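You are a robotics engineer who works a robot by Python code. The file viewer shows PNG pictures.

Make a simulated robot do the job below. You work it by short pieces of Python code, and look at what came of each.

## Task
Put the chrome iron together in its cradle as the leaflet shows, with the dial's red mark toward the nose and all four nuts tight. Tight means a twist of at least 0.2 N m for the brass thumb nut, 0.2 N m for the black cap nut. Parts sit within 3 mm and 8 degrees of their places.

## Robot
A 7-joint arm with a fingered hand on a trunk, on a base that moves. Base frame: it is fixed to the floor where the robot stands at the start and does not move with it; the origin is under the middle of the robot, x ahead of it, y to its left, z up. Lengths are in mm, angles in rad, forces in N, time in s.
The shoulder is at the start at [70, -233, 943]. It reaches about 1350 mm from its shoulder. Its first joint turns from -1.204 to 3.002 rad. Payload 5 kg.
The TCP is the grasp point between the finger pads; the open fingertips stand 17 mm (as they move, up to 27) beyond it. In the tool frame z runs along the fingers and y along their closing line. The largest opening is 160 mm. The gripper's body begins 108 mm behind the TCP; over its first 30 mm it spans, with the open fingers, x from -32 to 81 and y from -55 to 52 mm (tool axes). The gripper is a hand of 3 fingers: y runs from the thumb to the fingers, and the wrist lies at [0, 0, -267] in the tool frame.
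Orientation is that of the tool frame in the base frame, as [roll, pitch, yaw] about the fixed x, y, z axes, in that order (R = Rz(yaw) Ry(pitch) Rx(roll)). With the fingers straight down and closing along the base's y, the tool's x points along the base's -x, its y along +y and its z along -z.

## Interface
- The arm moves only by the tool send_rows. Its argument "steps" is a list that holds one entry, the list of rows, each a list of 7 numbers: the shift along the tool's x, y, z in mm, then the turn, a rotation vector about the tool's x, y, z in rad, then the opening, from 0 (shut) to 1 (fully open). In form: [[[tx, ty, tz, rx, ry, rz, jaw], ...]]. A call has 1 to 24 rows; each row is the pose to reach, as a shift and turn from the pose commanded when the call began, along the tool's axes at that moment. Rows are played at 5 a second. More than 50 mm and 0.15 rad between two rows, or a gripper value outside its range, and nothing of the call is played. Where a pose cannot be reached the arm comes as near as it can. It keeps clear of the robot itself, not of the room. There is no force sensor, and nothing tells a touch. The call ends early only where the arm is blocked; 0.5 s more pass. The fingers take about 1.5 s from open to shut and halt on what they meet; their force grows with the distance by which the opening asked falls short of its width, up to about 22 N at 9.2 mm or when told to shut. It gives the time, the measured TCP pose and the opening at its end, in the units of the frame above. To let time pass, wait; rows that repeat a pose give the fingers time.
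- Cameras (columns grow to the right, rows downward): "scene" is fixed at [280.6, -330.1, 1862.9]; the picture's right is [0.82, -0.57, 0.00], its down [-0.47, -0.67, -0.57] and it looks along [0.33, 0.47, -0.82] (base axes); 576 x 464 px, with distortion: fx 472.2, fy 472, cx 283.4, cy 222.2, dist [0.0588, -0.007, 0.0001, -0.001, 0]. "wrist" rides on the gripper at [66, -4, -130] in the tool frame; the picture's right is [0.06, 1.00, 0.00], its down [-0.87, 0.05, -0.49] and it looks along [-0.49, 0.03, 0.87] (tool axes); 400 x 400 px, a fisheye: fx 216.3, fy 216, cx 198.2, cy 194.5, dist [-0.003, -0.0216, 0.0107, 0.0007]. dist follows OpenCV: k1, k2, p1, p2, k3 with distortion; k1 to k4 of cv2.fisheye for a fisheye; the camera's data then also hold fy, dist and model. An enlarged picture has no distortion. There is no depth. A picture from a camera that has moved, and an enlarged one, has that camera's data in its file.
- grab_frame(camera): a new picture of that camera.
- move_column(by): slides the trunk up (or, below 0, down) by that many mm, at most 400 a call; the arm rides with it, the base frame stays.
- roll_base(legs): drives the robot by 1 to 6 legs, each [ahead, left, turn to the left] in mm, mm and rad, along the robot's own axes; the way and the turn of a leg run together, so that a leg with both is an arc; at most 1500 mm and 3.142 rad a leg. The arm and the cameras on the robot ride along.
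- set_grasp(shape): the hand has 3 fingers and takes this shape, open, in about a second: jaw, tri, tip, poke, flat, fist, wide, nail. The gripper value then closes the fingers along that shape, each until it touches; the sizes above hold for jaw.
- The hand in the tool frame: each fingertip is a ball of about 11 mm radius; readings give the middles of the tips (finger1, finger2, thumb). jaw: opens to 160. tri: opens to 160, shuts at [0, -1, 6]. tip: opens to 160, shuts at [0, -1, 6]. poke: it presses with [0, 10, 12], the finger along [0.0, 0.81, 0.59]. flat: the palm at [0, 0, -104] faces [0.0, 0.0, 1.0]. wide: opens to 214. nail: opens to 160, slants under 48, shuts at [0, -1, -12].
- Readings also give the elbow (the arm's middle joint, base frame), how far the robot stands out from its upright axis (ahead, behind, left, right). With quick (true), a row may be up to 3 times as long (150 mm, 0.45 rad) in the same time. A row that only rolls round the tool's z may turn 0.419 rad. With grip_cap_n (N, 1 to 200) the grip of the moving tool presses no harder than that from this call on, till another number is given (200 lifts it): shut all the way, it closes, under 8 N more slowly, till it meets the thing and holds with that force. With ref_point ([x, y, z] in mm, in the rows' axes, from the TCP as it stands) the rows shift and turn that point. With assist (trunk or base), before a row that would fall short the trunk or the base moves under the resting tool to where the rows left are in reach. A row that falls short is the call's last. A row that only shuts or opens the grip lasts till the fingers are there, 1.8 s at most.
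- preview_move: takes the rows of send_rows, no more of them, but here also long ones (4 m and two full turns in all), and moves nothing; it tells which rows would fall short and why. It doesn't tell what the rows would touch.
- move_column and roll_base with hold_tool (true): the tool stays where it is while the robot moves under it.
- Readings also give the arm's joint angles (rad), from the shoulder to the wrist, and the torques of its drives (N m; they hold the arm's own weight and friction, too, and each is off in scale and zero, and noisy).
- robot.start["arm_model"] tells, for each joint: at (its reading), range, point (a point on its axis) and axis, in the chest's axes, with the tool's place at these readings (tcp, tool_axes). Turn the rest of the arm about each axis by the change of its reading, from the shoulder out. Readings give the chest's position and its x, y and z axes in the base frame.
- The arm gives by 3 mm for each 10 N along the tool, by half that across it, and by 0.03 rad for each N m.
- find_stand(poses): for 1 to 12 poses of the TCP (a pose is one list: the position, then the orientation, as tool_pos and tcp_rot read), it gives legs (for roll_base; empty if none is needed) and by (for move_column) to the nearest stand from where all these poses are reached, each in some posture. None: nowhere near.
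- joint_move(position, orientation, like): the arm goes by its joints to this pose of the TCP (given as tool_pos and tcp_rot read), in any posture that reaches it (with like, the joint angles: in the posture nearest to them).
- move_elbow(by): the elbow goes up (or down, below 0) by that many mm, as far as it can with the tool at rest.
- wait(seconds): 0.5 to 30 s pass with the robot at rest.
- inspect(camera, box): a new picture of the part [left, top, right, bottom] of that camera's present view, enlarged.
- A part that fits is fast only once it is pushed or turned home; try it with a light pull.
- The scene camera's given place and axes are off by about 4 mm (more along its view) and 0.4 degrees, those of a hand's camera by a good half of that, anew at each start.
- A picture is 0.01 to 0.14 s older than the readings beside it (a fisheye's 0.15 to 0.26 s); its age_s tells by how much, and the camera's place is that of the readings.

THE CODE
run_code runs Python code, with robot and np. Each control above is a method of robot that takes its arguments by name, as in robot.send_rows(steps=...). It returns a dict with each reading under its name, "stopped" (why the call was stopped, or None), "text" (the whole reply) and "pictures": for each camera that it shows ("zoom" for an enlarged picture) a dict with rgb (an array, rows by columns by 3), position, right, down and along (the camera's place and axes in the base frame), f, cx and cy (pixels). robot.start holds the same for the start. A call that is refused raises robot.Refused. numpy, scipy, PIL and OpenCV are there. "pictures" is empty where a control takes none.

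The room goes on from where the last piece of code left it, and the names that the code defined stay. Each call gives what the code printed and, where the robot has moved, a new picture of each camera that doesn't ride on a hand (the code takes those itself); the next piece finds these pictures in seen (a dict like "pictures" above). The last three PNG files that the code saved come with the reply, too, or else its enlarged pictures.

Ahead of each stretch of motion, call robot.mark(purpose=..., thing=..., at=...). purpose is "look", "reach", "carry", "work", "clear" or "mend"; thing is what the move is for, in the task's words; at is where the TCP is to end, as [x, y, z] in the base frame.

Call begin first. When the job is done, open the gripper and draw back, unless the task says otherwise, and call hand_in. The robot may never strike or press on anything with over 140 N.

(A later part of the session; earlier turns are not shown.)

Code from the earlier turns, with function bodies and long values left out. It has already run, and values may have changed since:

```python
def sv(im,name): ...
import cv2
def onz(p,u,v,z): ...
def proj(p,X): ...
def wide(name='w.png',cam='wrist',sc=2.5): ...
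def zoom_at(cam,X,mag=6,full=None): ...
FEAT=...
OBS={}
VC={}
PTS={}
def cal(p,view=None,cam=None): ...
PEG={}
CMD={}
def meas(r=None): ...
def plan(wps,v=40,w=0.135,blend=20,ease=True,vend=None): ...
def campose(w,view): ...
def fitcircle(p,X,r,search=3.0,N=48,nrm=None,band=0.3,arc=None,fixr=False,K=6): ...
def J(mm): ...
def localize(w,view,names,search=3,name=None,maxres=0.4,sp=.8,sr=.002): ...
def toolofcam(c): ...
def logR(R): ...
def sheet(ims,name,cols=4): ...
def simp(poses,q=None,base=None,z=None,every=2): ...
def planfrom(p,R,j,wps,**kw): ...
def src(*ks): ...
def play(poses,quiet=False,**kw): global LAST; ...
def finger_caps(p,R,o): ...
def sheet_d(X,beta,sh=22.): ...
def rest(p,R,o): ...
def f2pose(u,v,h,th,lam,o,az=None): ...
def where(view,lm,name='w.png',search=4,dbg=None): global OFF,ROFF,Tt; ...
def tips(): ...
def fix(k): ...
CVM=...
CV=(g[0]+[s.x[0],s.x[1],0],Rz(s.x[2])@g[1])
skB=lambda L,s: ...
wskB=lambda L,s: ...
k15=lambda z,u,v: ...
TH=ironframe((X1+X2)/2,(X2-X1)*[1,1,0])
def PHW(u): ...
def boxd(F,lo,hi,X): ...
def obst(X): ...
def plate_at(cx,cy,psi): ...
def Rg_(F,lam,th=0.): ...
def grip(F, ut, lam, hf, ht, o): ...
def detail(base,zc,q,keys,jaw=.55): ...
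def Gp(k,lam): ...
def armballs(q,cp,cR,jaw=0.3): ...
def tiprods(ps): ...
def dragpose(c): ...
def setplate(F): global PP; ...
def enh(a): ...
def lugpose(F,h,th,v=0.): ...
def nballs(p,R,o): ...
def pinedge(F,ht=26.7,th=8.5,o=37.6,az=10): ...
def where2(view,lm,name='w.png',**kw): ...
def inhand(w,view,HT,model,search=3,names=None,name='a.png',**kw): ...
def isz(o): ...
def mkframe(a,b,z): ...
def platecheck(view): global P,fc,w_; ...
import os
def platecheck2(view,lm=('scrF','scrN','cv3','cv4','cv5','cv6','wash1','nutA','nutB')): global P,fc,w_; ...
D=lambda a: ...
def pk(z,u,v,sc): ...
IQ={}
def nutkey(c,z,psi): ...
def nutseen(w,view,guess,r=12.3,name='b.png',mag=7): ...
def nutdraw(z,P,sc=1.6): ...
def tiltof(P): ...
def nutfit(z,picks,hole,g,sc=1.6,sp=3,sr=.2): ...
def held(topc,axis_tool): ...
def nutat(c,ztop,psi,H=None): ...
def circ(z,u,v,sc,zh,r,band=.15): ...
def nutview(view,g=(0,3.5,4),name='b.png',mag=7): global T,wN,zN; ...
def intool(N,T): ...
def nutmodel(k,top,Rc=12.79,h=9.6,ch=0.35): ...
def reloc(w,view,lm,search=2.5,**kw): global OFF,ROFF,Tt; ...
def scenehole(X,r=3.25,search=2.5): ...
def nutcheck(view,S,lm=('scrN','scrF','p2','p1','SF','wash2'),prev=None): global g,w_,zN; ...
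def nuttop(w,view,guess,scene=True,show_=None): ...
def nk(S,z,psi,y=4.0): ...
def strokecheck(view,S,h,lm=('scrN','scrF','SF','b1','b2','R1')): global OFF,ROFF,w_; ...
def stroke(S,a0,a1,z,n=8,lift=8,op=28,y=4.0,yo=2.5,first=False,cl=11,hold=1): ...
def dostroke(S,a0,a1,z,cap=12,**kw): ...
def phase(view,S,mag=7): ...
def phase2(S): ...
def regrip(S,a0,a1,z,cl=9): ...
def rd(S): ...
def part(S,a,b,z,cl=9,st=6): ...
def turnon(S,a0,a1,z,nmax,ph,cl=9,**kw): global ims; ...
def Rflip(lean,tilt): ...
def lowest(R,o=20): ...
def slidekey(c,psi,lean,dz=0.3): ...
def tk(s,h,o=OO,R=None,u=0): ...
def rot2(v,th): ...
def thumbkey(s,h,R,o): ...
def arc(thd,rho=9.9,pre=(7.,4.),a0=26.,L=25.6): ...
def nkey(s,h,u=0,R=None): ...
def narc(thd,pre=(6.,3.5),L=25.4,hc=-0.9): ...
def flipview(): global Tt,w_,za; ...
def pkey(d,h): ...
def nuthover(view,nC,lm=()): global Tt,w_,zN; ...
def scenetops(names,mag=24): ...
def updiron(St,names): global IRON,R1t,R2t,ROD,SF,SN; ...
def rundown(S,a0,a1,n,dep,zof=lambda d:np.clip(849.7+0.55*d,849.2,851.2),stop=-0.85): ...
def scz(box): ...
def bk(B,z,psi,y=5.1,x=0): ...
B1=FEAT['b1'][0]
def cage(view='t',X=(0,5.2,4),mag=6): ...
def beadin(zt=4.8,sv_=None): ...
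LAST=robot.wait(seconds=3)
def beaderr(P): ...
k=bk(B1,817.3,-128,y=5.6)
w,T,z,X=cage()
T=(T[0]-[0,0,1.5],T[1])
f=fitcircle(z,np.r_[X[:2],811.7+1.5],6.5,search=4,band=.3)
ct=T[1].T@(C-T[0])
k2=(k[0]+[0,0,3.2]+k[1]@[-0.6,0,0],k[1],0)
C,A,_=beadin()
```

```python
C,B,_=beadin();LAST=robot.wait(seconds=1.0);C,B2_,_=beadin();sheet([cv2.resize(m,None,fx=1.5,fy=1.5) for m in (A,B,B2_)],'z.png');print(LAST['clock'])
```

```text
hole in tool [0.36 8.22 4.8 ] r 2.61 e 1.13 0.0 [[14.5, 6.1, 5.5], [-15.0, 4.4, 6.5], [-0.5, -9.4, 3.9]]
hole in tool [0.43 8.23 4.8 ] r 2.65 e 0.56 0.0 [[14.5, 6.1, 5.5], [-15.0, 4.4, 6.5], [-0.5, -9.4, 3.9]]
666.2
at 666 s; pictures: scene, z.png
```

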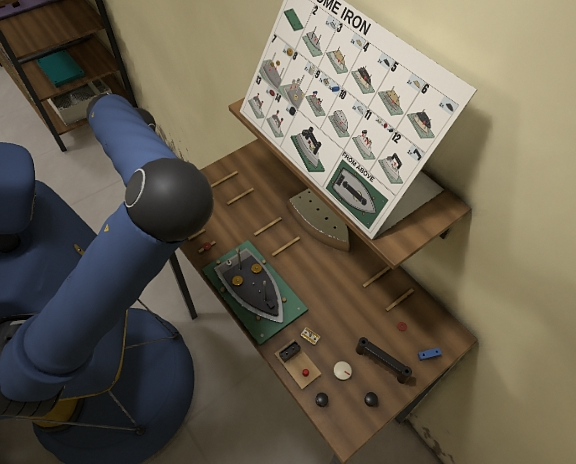

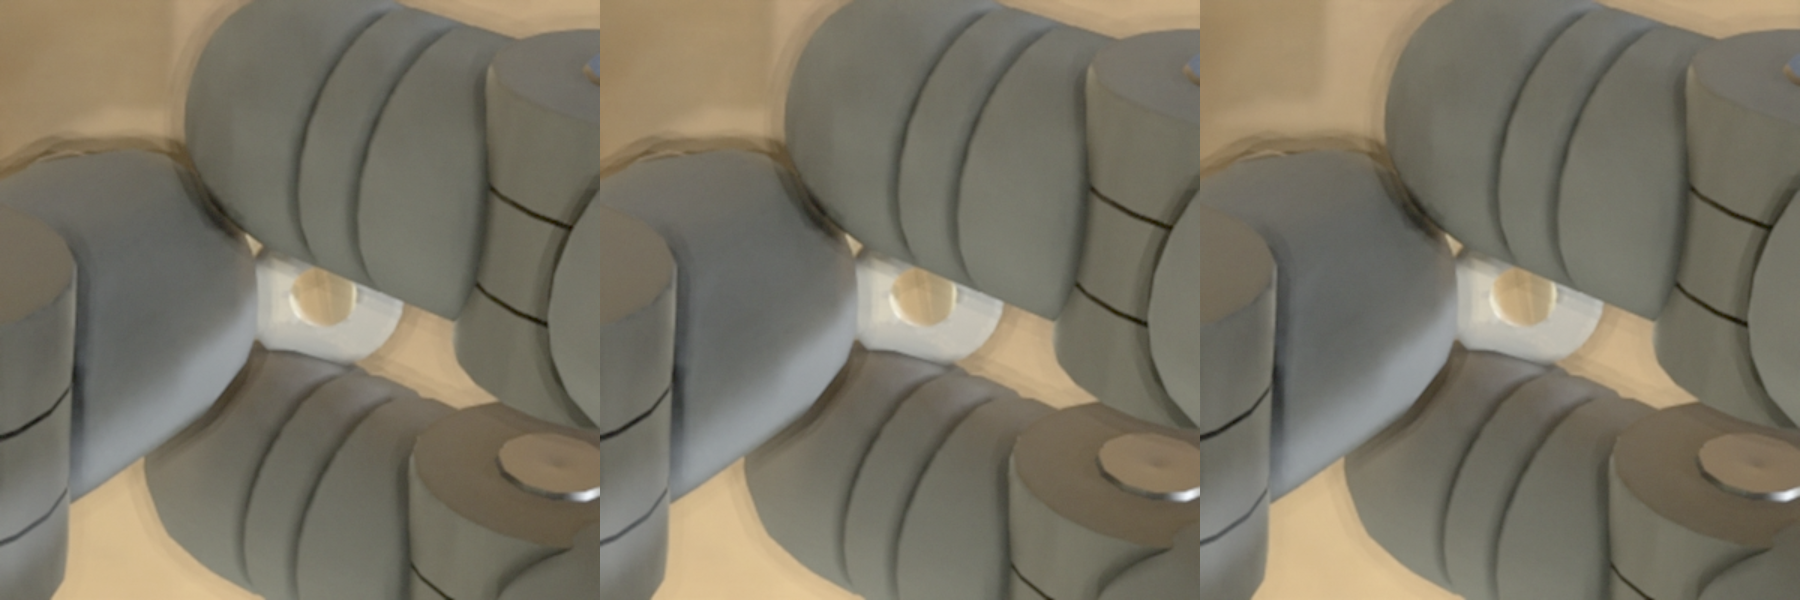

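```python
w,T,z,X=cage(X=(0.4,8.2,4.8));uv=np.array(proj(z,X));S=12;h=36
x0,y0=int(uv[0])-h,int(uv[1])-h
I=z['rgb'][y0:y0+2*h,x0:x0+2*h].astype(float);I=cv2.resize(I,None,fx=S,fy=S,interpolation=cv2.INTER_CUBIC)
g=I[(h-14)*S:(h+14)*S,(h-14)*S:(h+14)*S];lo,hi=np.percentile(g,[1,99],axis=(0,1));I=np.clip((I-lo)/(hi-lo)*200+25,0,255).astype(np.uint8).copy();I2=I.copy()
for tl,col in((0,(255,0,0)),(10,(0,255,0)),(-10,(0,0,255))):
    ax=T[1]@np.array([0,np.sin(np.radians(tl)),np.cos(np.radians(tl))]);P0=X+T[1]@[-2.6,0,0]
    a,b=[(np.array(proj(z,P0+ax*s))-[x0,y0]+.5)*S for s in(0,12)];cv2.line(I2,tuple(a.astype(int)),tuple(b.astype(int)),col,1)
sheet([I,I2],'z.png')
```

```text
at 666 s; pictures: z.png
```

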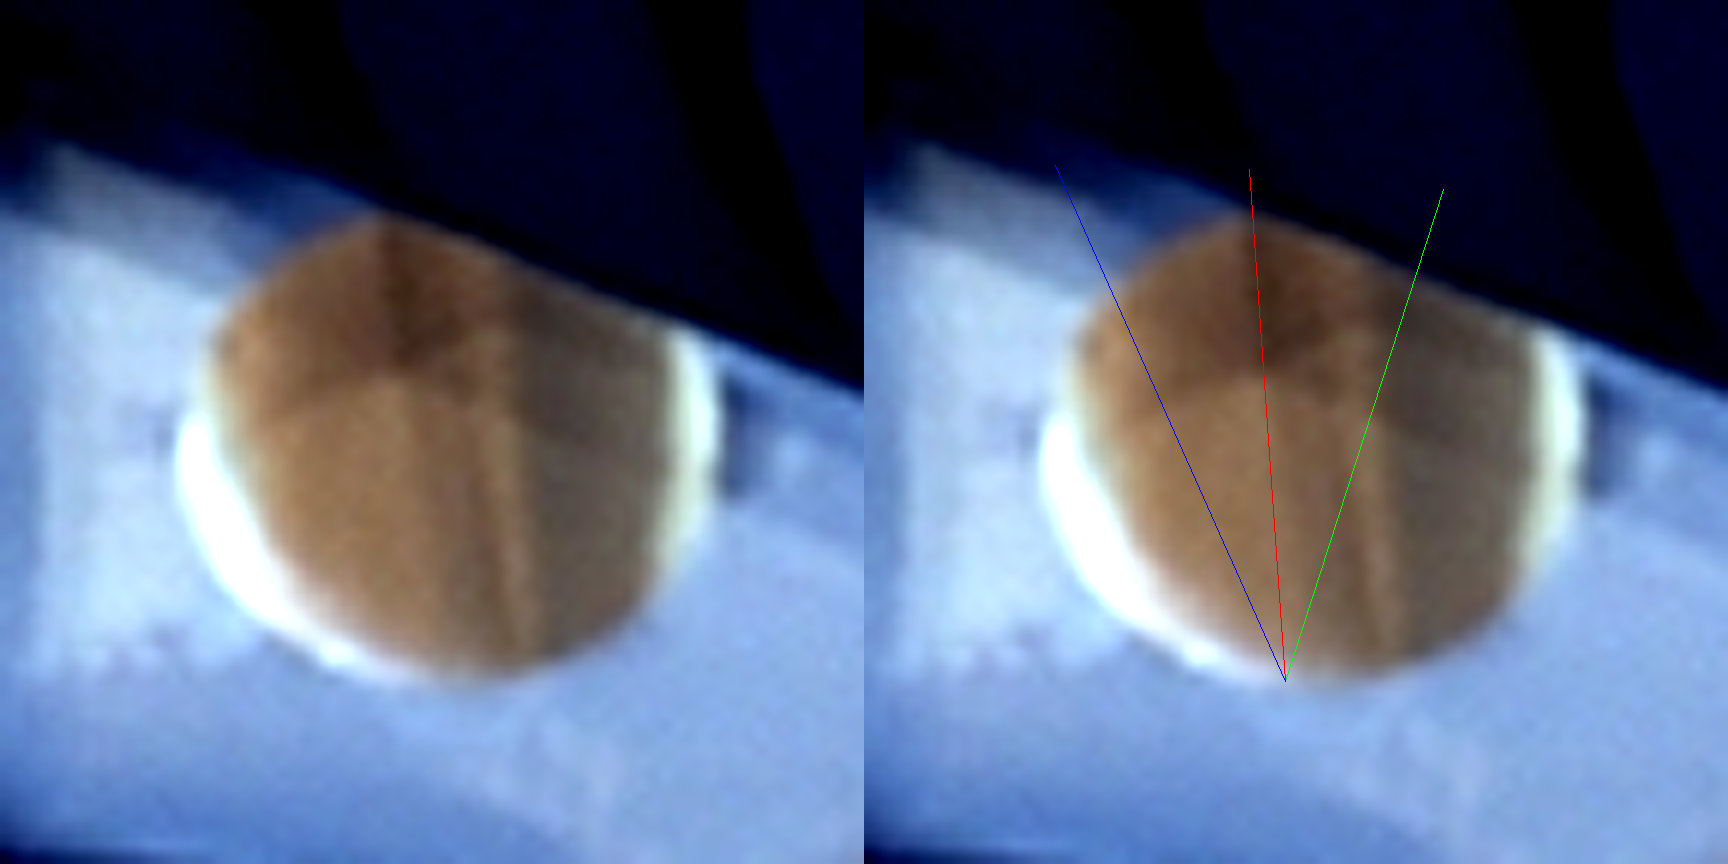

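```python
BB=np.array([0.4,7.9,16.9])
OFF=np.array([5.8,-0.4,0.6]);ROFF=np.eye(3)
kh=bk(IQ['eF'],867.5,-128,y=BB[1],x=BB[0])
ps=plan([(CMD['p']+[25,-50,12],None,0),(np.r_[530,340,850],None,0),(kh[0]+[3,40,6],kh[1],0),kh+(0,22)],v=44);ps+=[ps[-1]]*2
print(len(ps),tiprods(ps));simp(ps,every=0)
play(ps)
FEAT['eN']=(IQ['eN'].copy(),1.15);PTS['eN']=IQ['eN'].copy()
w=where('be3',['R1','R2','SN','SF','wash2','eN']);e=beaderr(IQ['eF'])
C,A,_=beadin();sv(cv2.resize(A,None,fx=2,fy=2),'z.png')
```

```text
11 6
worst {'shelf': 66, 'wall': 261, 'rods': 36, 'table': 68, 'back': 319, 'cover': 167, 'm': 21}
t 668.5 pos [548.2, 224.8, 867.9] rot [3.139, 0.002, -2.237] open 0.0 stopped None
  q [ 2.47  0.34 -1.83  2.15 -1.13  0.74  0.46] elbow [257.0, -100.3, 1318.8] base [77.7, 437.4, -0.497] chest z 897.9 shelf: 185.0 113.0 113.0
  err [ 4.51 -2.04  1.  ] [ 0.18  0.05 -0.17] {'shelf': 67, 'wall': 251, 'rods': 50, 'table': 106, 'back': 319, 'cover': 159}
loc be3 ['R1', 'SN', 'SF', 'eN'] res [0.1 0.1 0.1 0. ] world corr [ 0.72 -0.02 -0.27] [ 0.41 -0.01 -0.05] sd [0.08 0.08 0.18]
true-cmd [ 5.44 -0.73  0.97] [ 0.55 -0.02 -0.18]
bead bottom - pin top [-0.34 -0.15  4.96]
hole in tool [0.28 8.39 4.8 ] r 2.66 e 0.20 0.0 [[14.5, 6.1, 5.5], [-15.0, 4.4, 6.5], [-0.5, -9.4, 3.9]]
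at 669 s; pictures: scene, dbg.png, z.png
```

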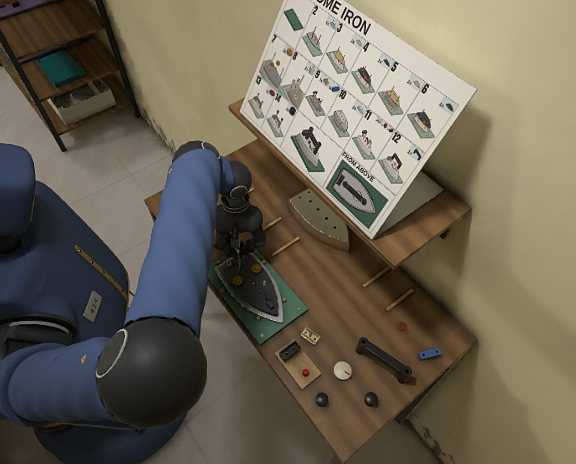

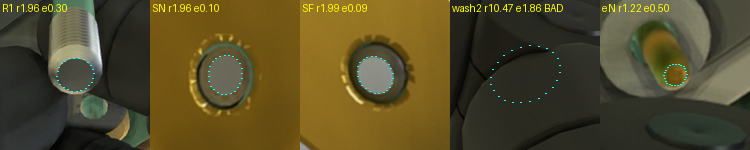

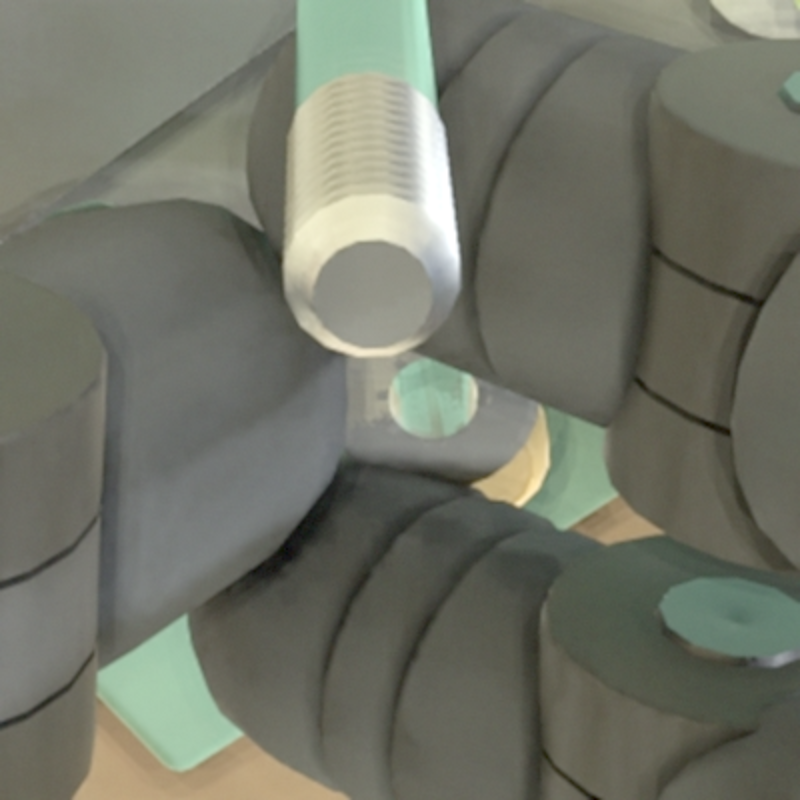

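```python
R_=CMD['R'];k=(CMD['p']-[0,0,4.4],R_,0)
play([(CMD['p']-[0,0,2.5],R_,0),k,k,k],quiet=True)
w=where('be4',['R1','SN','SF','eN'],search=2.5);e=beaderr(IQ['eF'])
if np.hypot(*e[:2])<1.1:
    p0=CMD['p']-np.r_[e[:2]*0.6,0]
    play([(p0-[0,0,d],R_,0) for d in (0.7,2.5,5,7.5,9.5,9.5,9.5)],quiet=True)
    w=where('be5',['R1','SN','SF','eN'],search=2.5);e=beaderr(IQ['eF'])
C,A,_=beadin();sv(cv2.resize(A,None,fx=2,fy=2),'z.png')
```

```text
loc be4 ['SN', 'SF', 'eN'] res [12.2  1.   1.5] world corr [ 1.74  2.01 -4.2 ] [ 0.13  0.53 -1.67] sd [0.72 0.72 0.36]
true-cmd [ 6.92 -0.19 -1.54] [ 0.13  0.57 -1.76]
bead bottom - pin top [ 1.09  0.45 -1.92]
hole in tool [-0.29  9.66  4.8 ] r 2.57 e 0.33 0.0 [[15.6, 5.8, 4.7], [-14.9, 4.0, 5.8], [0.1, -7.7, 4.4]]
at 669 s; pictures: scene, dbg.png, z.png
```

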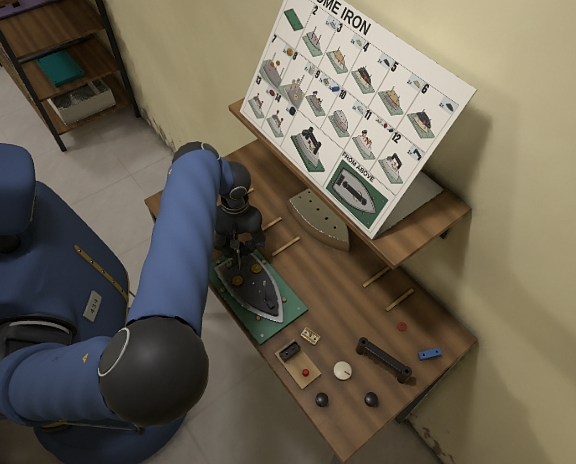

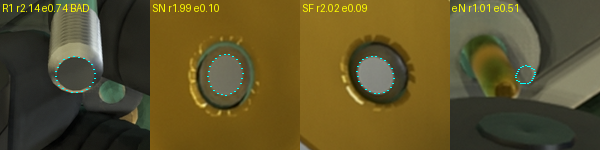

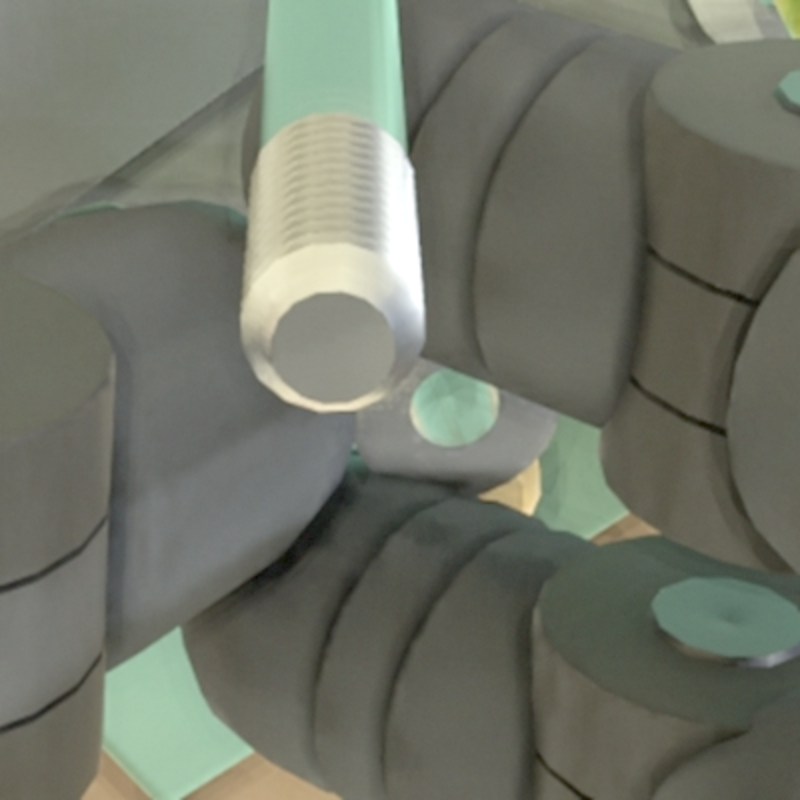

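```python
def bore(X=(0,9.6,4.8),name='z.png'):
    w,T,z,X=cage(X=X);uv=np.array(proj(z,X));S=8;h=56
    x0,y0=int(uv[0])-h,int(uv[1])-h
    I=z['rgb'][y0:y0+2*h,x0:x0+2*h].astype(float);I=cv2.resize(I,None,fx=S,fy=S,interpolation=cv2.INTER_CUBIC)
    g=I[(h-14)*S:(h+14)*S,(h-14)*S:(h+14)*S].mean(2);lo,hi=np.percentile(g,[1,99]);I1=np.clip((I-lo)/(hi-lo)*130+80,0,255).astype(np.uint8).copy();I2=enh(np.clip(I,0,255)).copy()
    for tl,col in((0,(255,0,0)),(10,(0,255,0)),(-10,(0,0,255))):
        ax=T[1]@np.array([0,np.sin(np.radians(tl)),np.cos(np.radians(tl))]);P0=X+T[1]@[-2.6,0,0]
        a,b=[(np.array(proj(z,P0+ax*s))-[x0,y0]+.5)*S for s in(0,12)];cv2.line(I2,tuple(a.astype(int)),tuple(b.astype(int)),col,1)
    sheet([I1,I2],name)
VC['be6']=np.zeros(6);w=wide('w.png');os.remove('w.png');reloc(w,'be6',['R1','SN','SF','R2','p1'][:4],search=2);print(OFF,np.degrees(logR(ROFF)));e=beaderr(IQ['eF']);print(meas()[0],LAST['clock'])
bore()
z=zoom_at('scene',IQ['eF'],mag=14);sv(cv2.resize(enh(z['rgb']),None,fx=1.5,fy=1.5),'s.png')
```

```text
loc be6 ['SN', 'SF'] res [0.1 0.1] world corr [-0.54  1.24 -1.68] [ 0.02  0.01 -0.12] sd [0.6  0.57 0.34]
[ 4.35 -0.2   1.2 ] [ 0.02  0.06 -0.22]
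bead bottom - pin top [-1.45  0.23  0.76]
[549.3 226.2 864.8] 669.4
at 669 s; pictures: dbg.png, z.png, s.png
```

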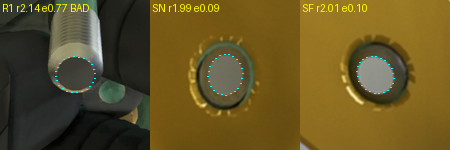

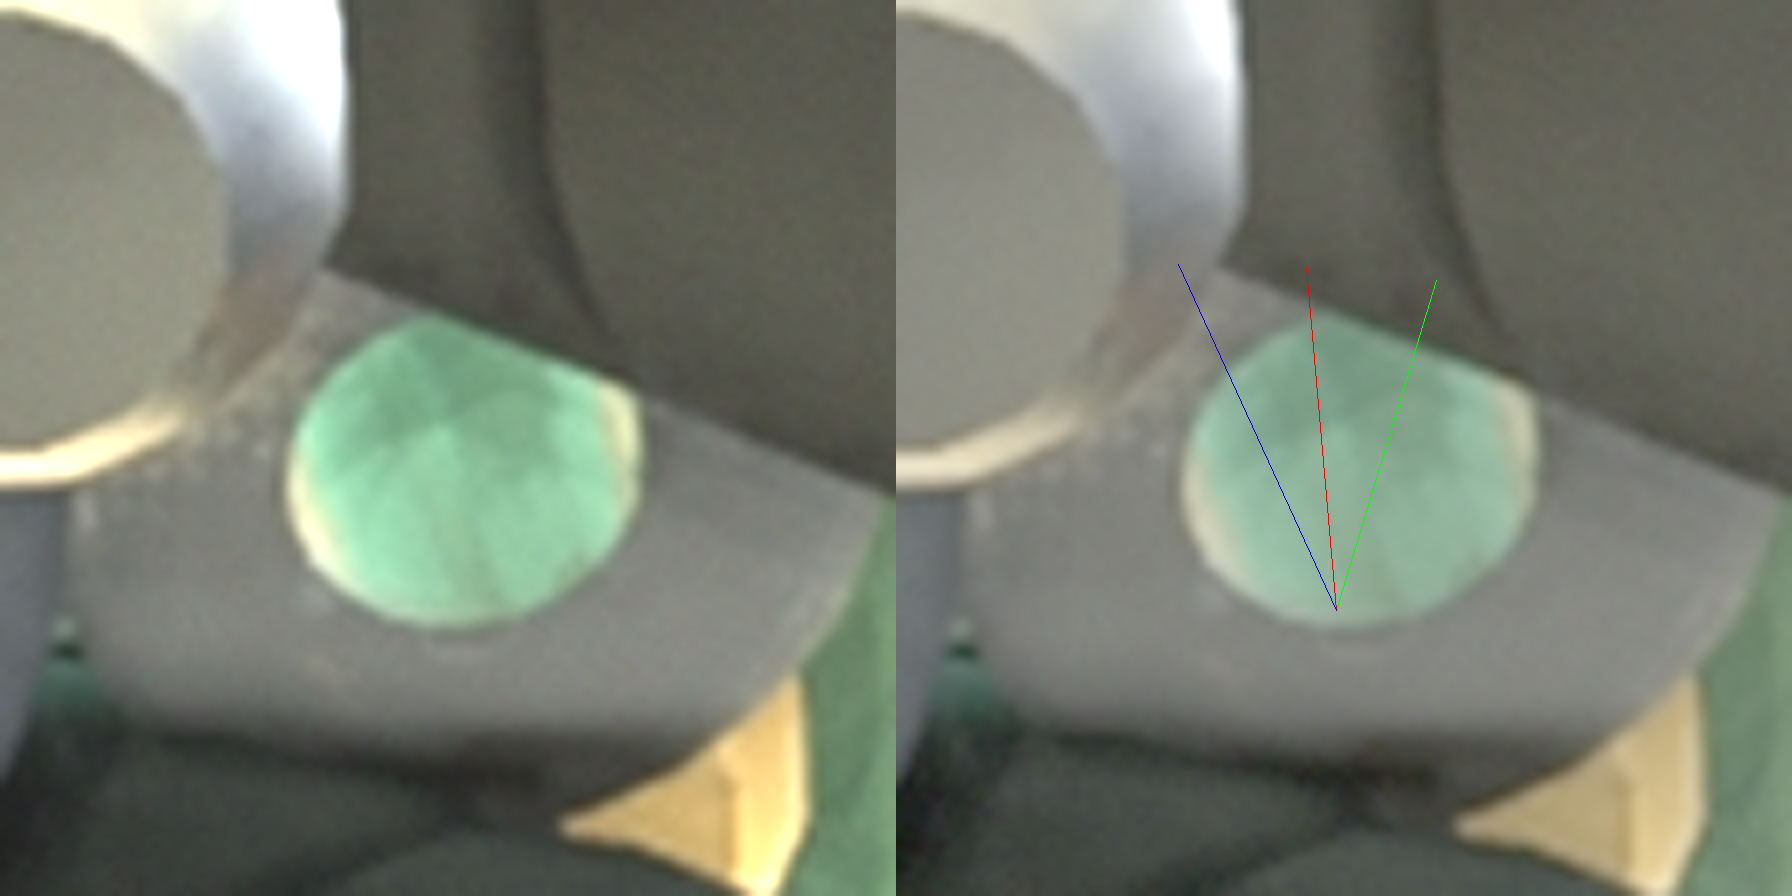

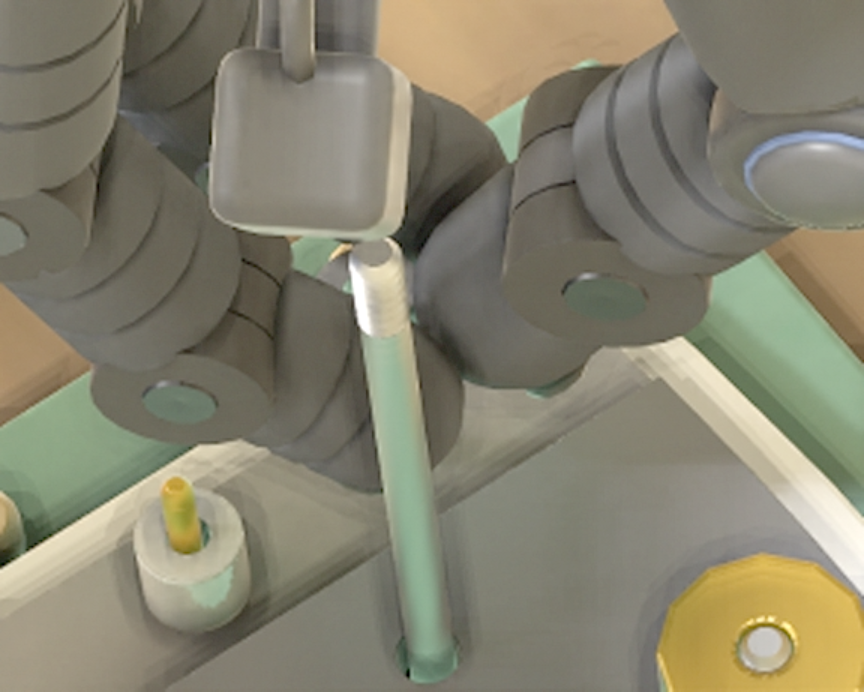

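```python
VC['be6']=np.zeros(6);OBS.pop('be6',None);localize(w,'be6',['R1','SN','SF'],search=2,maxres=1.0,sp=3,sr=.004,name='dbg.png')
Tt=toolofcam(campose(w,'be6'));print(Tt[0]-CMD['p'],np.degrees(logR(Tt[1]@CMD['R'].T)))
BB=np.array([0.2,7.5,16.7]);e=beaderr(IQ['eF']);print('in tool',Tt[1].T@e)
z=cal(zoom_at('wrist',IQ['R1'],mag=8,full=cal(w,'be6')),'be6');I=cv2.resize(enh(z['rgb']),None,fx=2,fy=2).copy()
for a in np.linspace(0,2*np.pi,24):
    uv=np.array(proj(z,IQ['R1']+1.97*np.array([np.cos(a),np.sin(a),0])));cv2.circle(I,tuple(((uv+.5)*2).astype(int)),1,(255,0,0),-1)
sv(I,'z.png')
```

```text
loc be6 ['R1', 'SN', 'SF'] res [0.1 0.3 0.2] world corr [-0.87  0.24 -1.96] [ 0.4  -0.12 -0.11] sd [0.11 0.13 0.33]
[ 4.31 -0.34  1.37] [ 0.4  -0.08 -0.21]
bead bottom - pin top [-1.01  0.11  1.14]
in tool [ 0.53  0.87 -1.14]
at 669 s; pictures: dbg.png, z.png
```

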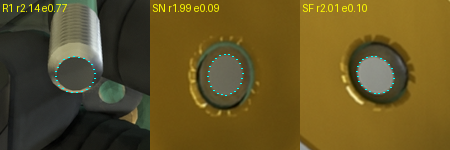

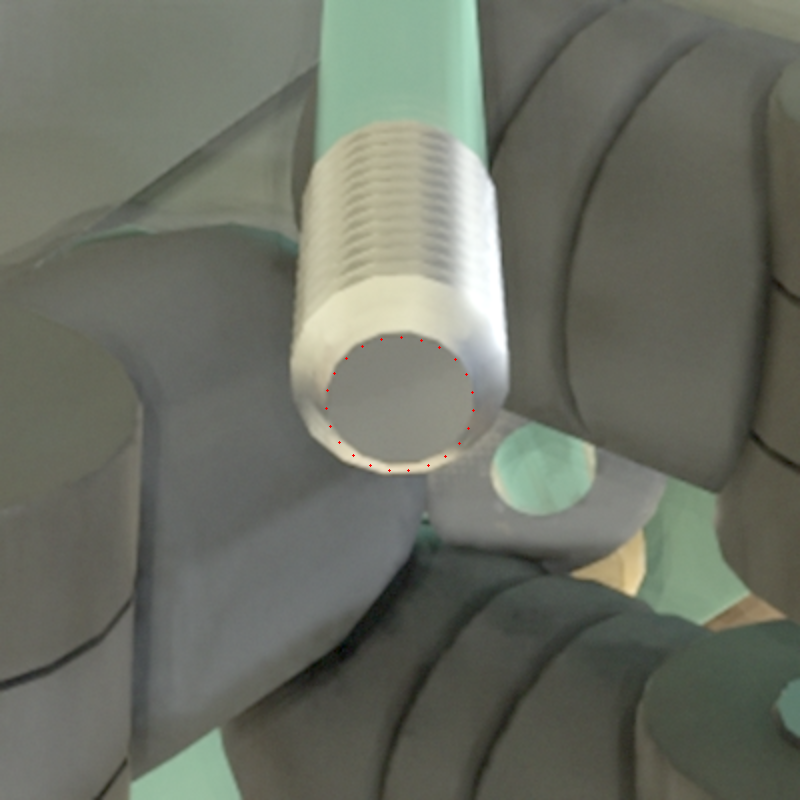

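```python
p0=CMD['p'].copy();R_=CMD['R']
rows=[(-0.6,-1.1,0.0),(-0.6,-1.2,0.6),(-0.5,-1.3,2.0),(-0.4,-1.8,4.2),(-0.2,-2.4,6.8),(0,-2.9,9.5),(0,-2.9,9.5),(0,-2.9,9.5)]
play([(p0+R_@np.array(r_),R_,0) for r_ in rows],quiet=True);print(meas()[0],LAST['fingertips'])
w,T,z,X=cage();sv(cv2.resize(enh(z['rgb']),None,fx=2,fy=2),'z.png')
z=zoom_at('scene',IQ['eF'],mag=14);sv(cv2.resize(enh(z['rgb']),None,fx=1.5,fy=1.5),'s.png')
```

```text
[552.  225.4 854.1] [[15.0, 6.3, 5.9], [-15.4, 4.7, 6.1], [0.2, -7.2, 3.9]]
at 672 s; pictures: scene, z.png, s.png
```

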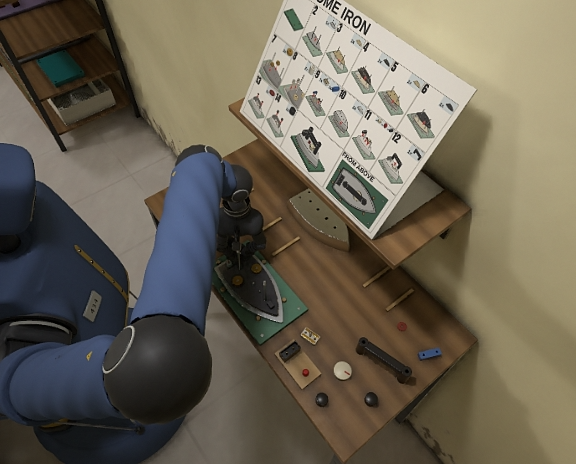

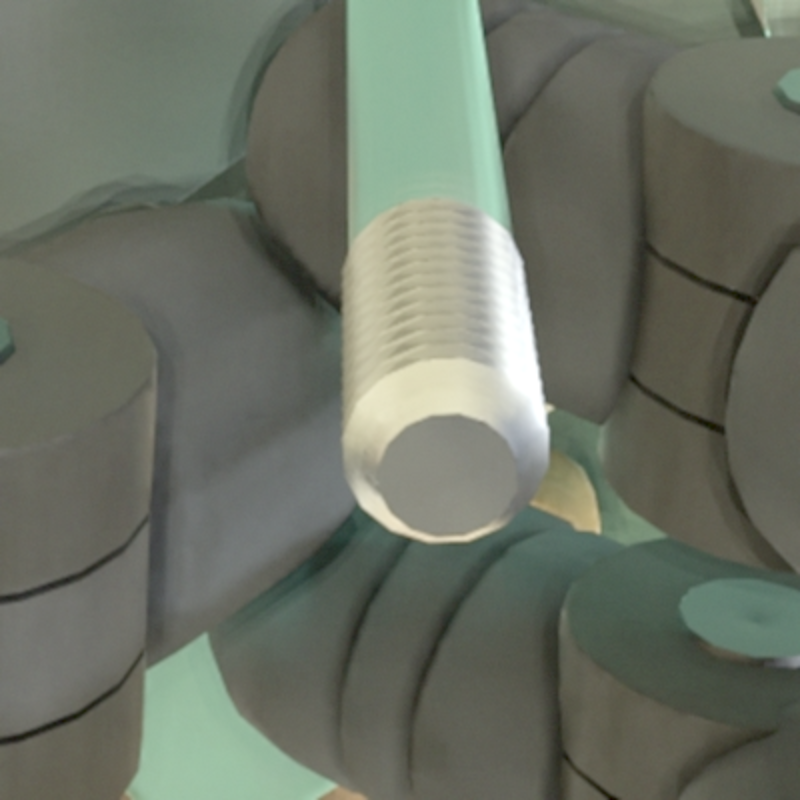

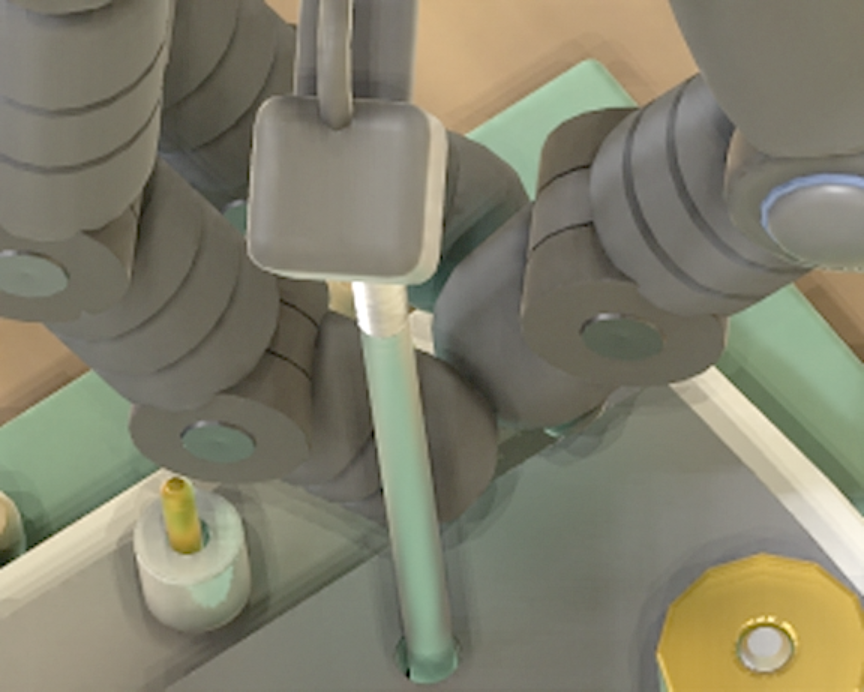

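```python
p0=CMD['p'].copy();R_=CMD['R']
robot.mark(purpose="clear",thing="white bead",at=[float(v) for v in p0+[4,14,30]])
ps=[(p0,R_,J(7)),(p0+[0,0,2],R_,J(12))]+planfrom(p0+[0,0,2],R_,J(12),[(p0+[0,0,14],R_,J(14)),(p0+[8,22,32],R_,J(16))],v=14);ps+=[ps[-1]]
play(ps,grip_cap_n=8)
w=wide('w.png');z=zoom_at('wrist',IQ['eF']-[10,0,12],mag=3.5,full=w);sv(cv2.resize(enh(z['rgb']),None,fx=2,fy=2),'z.png')
z=zoom_at('scene',IQ['eF'],mag=12);sv(cv2.resize(enh(z['rgb']),None,fx=1.5,fy=1.5),'s.png')
```

```text
t 674.5 pos [558.9, 245.6, 886.9] rot [3.139, 0.001, -2.237] open 13.0 stopped None
  q [ 2.49  0.31 -1.81  2.1  -1.13  0.77  0.46] elbow [265.9, -81.2, 1327.8] base [77.7, 437.4, -0.497] chest z 898.1 shelf: 184.0 103.0 103.0
  err [ 4.93 -1.45  1.9 ] [ 0.14  0.08 -0.17] {'shelf': 57, 'wall': 240, 'rods': 63, 'table': 125, 'back': 321, 'cover': 161}
at 674 s; pictures: scene, w.png, z.png, s.png
```

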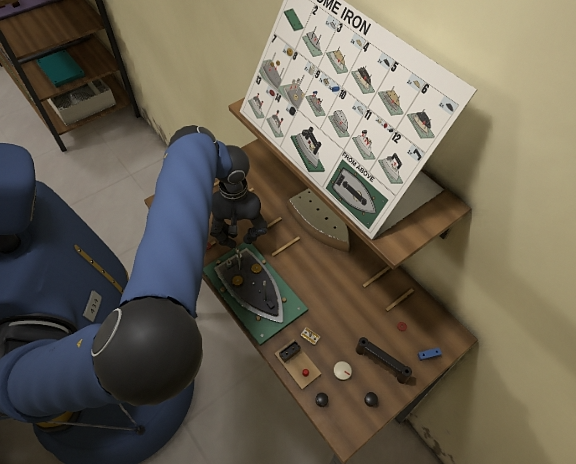

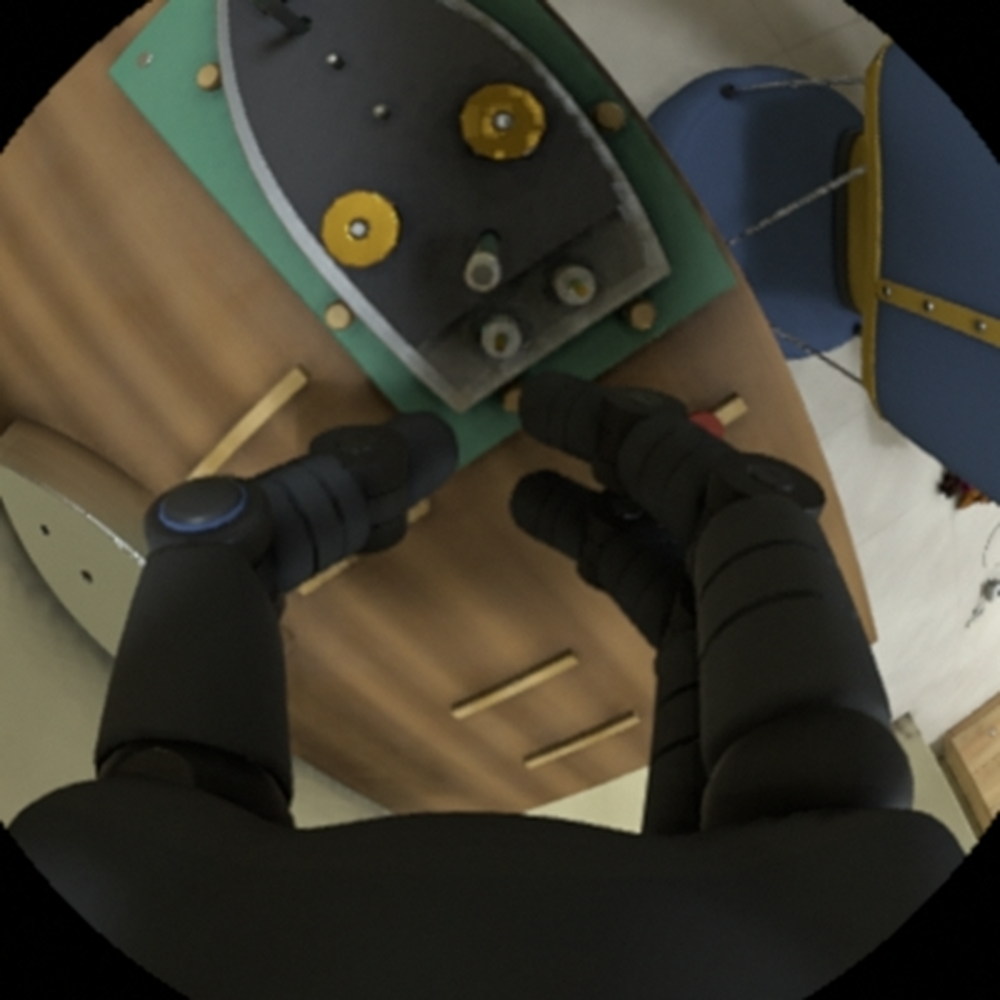

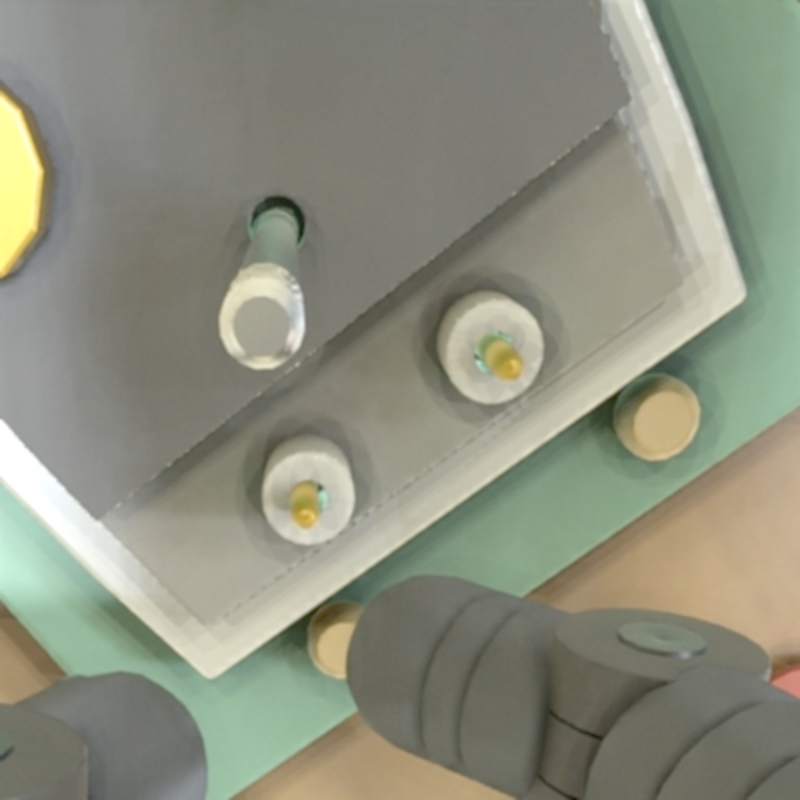

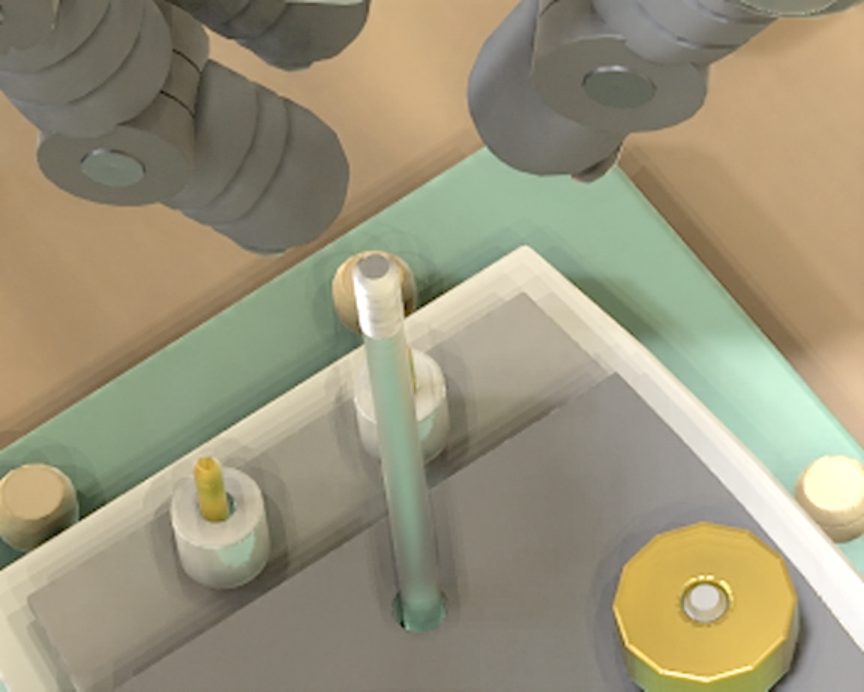

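```python
print(PEG); print(TH); print(CV, CVM)
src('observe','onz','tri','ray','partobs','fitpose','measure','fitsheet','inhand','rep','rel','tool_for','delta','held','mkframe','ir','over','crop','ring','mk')
FEAT['eF']=(IQ['eF'].copy(),1.15);PTS['eF']=IQ['eF'].copy()
w=where('bf1',['R1','R2','SN','SF','scrF','scrN'])
W_bf1=w
```

```text
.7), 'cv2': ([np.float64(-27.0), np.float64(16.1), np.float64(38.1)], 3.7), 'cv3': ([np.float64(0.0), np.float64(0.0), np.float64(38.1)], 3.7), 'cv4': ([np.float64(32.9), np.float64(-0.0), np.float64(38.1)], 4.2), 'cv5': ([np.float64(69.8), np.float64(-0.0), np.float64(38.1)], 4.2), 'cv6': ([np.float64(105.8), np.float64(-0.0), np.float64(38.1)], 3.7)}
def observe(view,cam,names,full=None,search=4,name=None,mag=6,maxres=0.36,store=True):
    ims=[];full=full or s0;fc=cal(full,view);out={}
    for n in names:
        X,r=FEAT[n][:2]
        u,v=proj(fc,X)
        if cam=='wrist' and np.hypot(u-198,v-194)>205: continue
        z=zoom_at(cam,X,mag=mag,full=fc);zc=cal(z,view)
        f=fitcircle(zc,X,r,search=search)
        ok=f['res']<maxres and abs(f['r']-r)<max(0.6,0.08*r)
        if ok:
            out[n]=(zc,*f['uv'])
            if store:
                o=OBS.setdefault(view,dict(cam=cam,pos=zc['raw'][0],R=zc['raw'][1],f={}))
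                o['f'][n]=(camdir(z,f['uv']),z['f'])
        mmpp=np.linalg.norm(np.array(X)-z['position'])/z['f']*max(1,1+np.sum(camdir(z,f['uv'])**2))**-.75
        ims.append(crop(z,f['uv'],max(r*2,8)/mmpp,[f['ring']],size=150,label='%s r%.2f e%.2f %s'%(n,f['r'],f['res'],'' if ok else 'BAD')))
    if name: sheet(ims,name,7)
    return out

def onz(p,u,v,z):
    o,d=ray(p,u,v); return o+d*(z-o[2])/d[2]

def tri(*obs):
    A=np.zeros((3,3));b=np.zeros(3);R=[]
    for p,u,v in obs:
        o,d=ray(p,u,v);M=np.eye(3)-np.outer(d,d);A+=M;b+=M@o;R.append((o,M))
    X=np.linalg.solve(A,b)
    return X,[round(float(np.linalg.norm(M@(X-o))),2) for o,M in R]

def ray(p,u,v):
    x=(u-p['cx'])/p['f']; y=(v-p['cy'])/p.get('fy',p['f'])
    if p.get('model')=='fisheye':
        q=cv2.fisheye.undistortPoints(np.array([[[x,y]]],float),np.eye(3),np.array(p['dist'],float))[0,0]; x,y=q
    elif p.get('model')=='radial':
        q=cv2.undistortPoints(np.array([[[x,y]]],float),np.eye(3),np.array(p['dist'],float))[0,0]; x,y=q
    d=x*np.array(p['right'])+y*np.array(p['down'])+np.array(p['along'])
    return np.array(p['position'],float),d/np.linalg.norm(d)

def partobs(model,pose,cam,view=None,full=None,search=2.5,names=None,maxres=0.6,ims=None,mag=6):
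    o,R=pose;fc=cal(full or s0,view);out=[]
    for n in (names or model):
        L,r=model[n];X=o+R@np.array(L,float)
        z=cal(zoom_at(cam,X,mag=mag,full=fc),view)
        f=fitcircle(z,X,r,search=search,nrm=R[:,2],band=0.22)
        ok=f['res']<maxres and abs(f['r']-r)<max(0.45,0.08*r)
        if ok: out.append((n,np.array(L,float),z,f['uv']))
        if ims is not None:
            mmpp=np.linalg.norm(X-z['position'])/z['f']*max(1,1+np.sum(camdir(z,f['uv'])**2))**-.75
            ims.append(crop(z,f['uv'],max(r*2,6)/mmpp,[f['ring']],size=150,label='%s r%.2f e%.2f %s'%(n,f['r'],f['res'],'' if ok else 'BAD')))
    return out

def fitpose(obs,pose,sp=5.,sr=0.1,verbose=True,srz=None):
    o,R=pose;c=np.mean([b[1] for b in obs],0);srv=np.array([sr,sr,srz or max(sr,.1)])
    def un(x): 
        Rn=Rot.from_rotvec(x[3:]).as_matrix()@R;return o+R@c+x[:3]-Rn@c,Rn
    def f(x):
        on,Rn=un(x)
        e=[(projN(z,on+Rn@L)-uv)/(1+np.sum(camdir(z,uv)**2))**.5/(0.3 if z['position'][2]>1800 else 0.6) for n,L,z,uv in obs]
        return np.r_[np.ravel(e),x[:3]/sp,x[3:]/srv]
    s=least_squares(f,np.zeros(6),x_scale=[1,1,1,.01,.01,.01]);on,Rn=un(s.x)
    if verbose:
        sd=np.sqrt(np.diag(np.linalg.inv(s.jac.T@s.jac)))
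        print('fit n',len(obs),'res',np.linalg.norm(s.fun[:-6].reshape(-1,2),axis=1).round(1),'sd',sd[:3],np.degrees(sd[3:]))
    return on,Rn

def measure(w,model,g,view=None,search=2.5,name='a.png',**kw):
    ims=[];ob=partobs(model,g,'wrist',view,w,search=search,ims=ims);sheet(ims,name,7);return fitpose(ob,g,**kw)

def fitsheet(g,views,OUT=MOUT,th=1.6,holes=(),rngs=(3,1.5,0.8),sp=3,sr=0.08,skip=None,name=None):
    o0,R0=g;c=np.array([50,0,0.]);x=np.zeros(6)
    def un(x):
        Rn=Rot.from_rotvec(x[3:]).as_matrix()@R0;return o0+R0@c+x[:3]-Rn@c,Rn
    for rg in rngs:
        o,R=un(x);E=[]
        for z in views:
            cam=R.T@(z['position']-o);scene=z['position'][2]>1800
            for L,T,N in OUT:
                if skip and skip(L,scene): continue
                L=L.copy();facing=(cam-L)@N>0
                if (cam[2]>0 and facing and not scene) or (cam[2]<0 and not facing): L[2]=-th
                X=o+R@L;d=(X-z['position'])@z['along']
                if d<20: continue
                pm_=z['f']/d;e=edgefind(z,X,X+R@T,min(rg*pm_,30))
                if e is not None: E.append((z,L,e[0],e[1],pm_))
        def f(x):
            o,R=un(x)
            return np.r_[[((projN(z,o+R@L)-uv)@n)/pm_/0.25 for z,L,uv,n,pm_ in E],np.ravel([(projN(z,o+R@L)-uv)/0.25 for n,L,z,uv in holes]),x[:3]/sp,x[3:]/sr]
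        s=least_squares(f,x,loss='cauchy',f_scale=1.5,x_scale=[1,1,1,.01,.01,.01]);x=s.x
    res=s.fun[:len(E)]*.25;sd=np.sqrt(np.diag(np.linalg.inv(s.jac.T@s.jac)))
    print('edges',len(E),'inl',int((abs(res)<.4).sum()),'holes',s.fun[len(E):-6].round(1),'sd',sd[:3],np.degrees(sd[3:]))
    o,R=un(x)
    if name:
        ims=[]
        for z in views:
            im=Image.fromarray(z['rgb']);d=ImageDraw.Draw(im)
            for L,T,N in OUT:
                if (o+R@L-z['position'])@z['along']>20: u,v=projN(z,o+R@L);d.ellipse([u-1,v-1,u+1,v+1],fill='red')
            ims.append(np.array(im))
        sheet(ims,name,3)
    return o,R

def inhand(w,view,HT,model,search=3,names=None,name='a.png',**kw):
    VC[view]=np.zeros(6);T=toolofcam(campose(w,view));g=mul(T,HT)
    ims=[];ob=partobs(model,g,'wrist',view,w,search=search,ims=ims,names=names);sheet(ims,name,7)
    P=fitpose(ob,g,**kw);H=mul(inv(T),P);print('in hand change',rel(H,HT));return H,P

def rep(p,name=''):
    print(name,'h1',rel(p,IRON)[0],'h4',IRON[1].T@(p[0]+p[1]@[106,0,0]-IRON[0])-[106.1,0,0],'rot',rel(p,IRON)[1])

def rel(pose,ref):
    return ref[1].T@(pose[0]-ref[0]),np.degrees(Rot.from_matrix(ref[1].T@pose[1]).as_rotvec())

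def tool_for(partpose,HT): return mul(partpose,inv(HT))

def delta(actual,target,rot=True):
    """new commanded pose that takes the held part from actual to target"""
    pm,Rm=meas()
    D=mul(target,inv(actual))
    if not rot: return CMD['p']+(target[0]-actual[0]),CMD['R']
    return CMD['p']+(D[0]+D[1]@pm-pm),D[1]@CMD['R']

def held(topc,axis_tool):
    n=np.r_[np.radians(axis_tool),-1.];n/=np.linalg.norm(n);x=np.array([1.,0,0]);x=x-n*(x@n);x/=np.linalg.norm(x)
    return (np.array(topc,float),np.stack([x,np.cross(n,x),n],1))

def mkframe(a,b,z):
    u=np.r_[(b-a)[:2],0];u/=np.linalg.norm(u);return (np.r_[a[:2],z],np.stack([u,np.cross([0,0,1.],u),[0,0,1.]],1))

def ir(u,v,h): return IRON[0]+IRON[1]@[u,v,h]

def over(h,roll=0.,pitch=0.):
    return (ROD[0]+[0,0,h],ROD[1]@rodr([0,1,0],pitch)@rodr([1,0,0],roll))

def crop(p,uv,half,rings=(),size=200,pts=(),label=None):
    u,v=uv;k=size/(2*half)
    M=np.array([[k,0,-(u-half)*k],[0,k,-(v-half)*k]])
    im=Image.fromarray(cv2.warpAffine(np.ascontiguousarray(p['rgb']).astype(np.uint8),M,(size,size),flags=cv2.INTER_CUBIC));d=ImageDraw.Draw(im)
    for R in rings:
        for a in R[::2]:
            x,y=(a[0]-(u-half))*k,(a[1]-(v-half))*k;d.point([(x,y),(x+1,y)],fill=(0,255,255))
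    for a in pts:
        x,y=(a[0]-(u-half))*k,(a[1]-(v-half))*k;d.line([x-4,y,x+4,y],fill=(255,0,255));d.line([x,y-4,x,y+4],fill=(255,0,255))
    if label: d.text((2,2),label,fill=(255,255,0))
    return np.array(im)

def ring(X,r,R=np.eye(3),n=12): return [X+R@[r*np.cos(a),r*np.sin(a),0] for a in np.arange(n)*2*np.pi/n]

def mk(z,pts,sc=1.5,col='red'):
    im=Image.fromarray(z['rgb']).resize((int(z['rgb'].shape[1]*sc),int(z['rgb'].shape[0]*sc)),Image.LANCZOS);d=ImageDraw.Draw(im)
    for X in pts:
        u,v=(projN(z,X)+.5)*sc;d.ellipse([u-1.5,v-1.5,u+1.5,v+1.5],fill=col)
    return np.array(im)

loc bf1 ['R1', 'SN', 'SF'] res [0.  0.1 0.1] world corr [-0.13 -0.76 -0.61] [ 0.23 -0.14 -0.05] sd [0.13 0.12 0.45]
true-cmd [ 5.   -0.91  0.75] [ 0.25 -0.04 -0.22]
at 674 s; pictures: w.png, dbg.png
```

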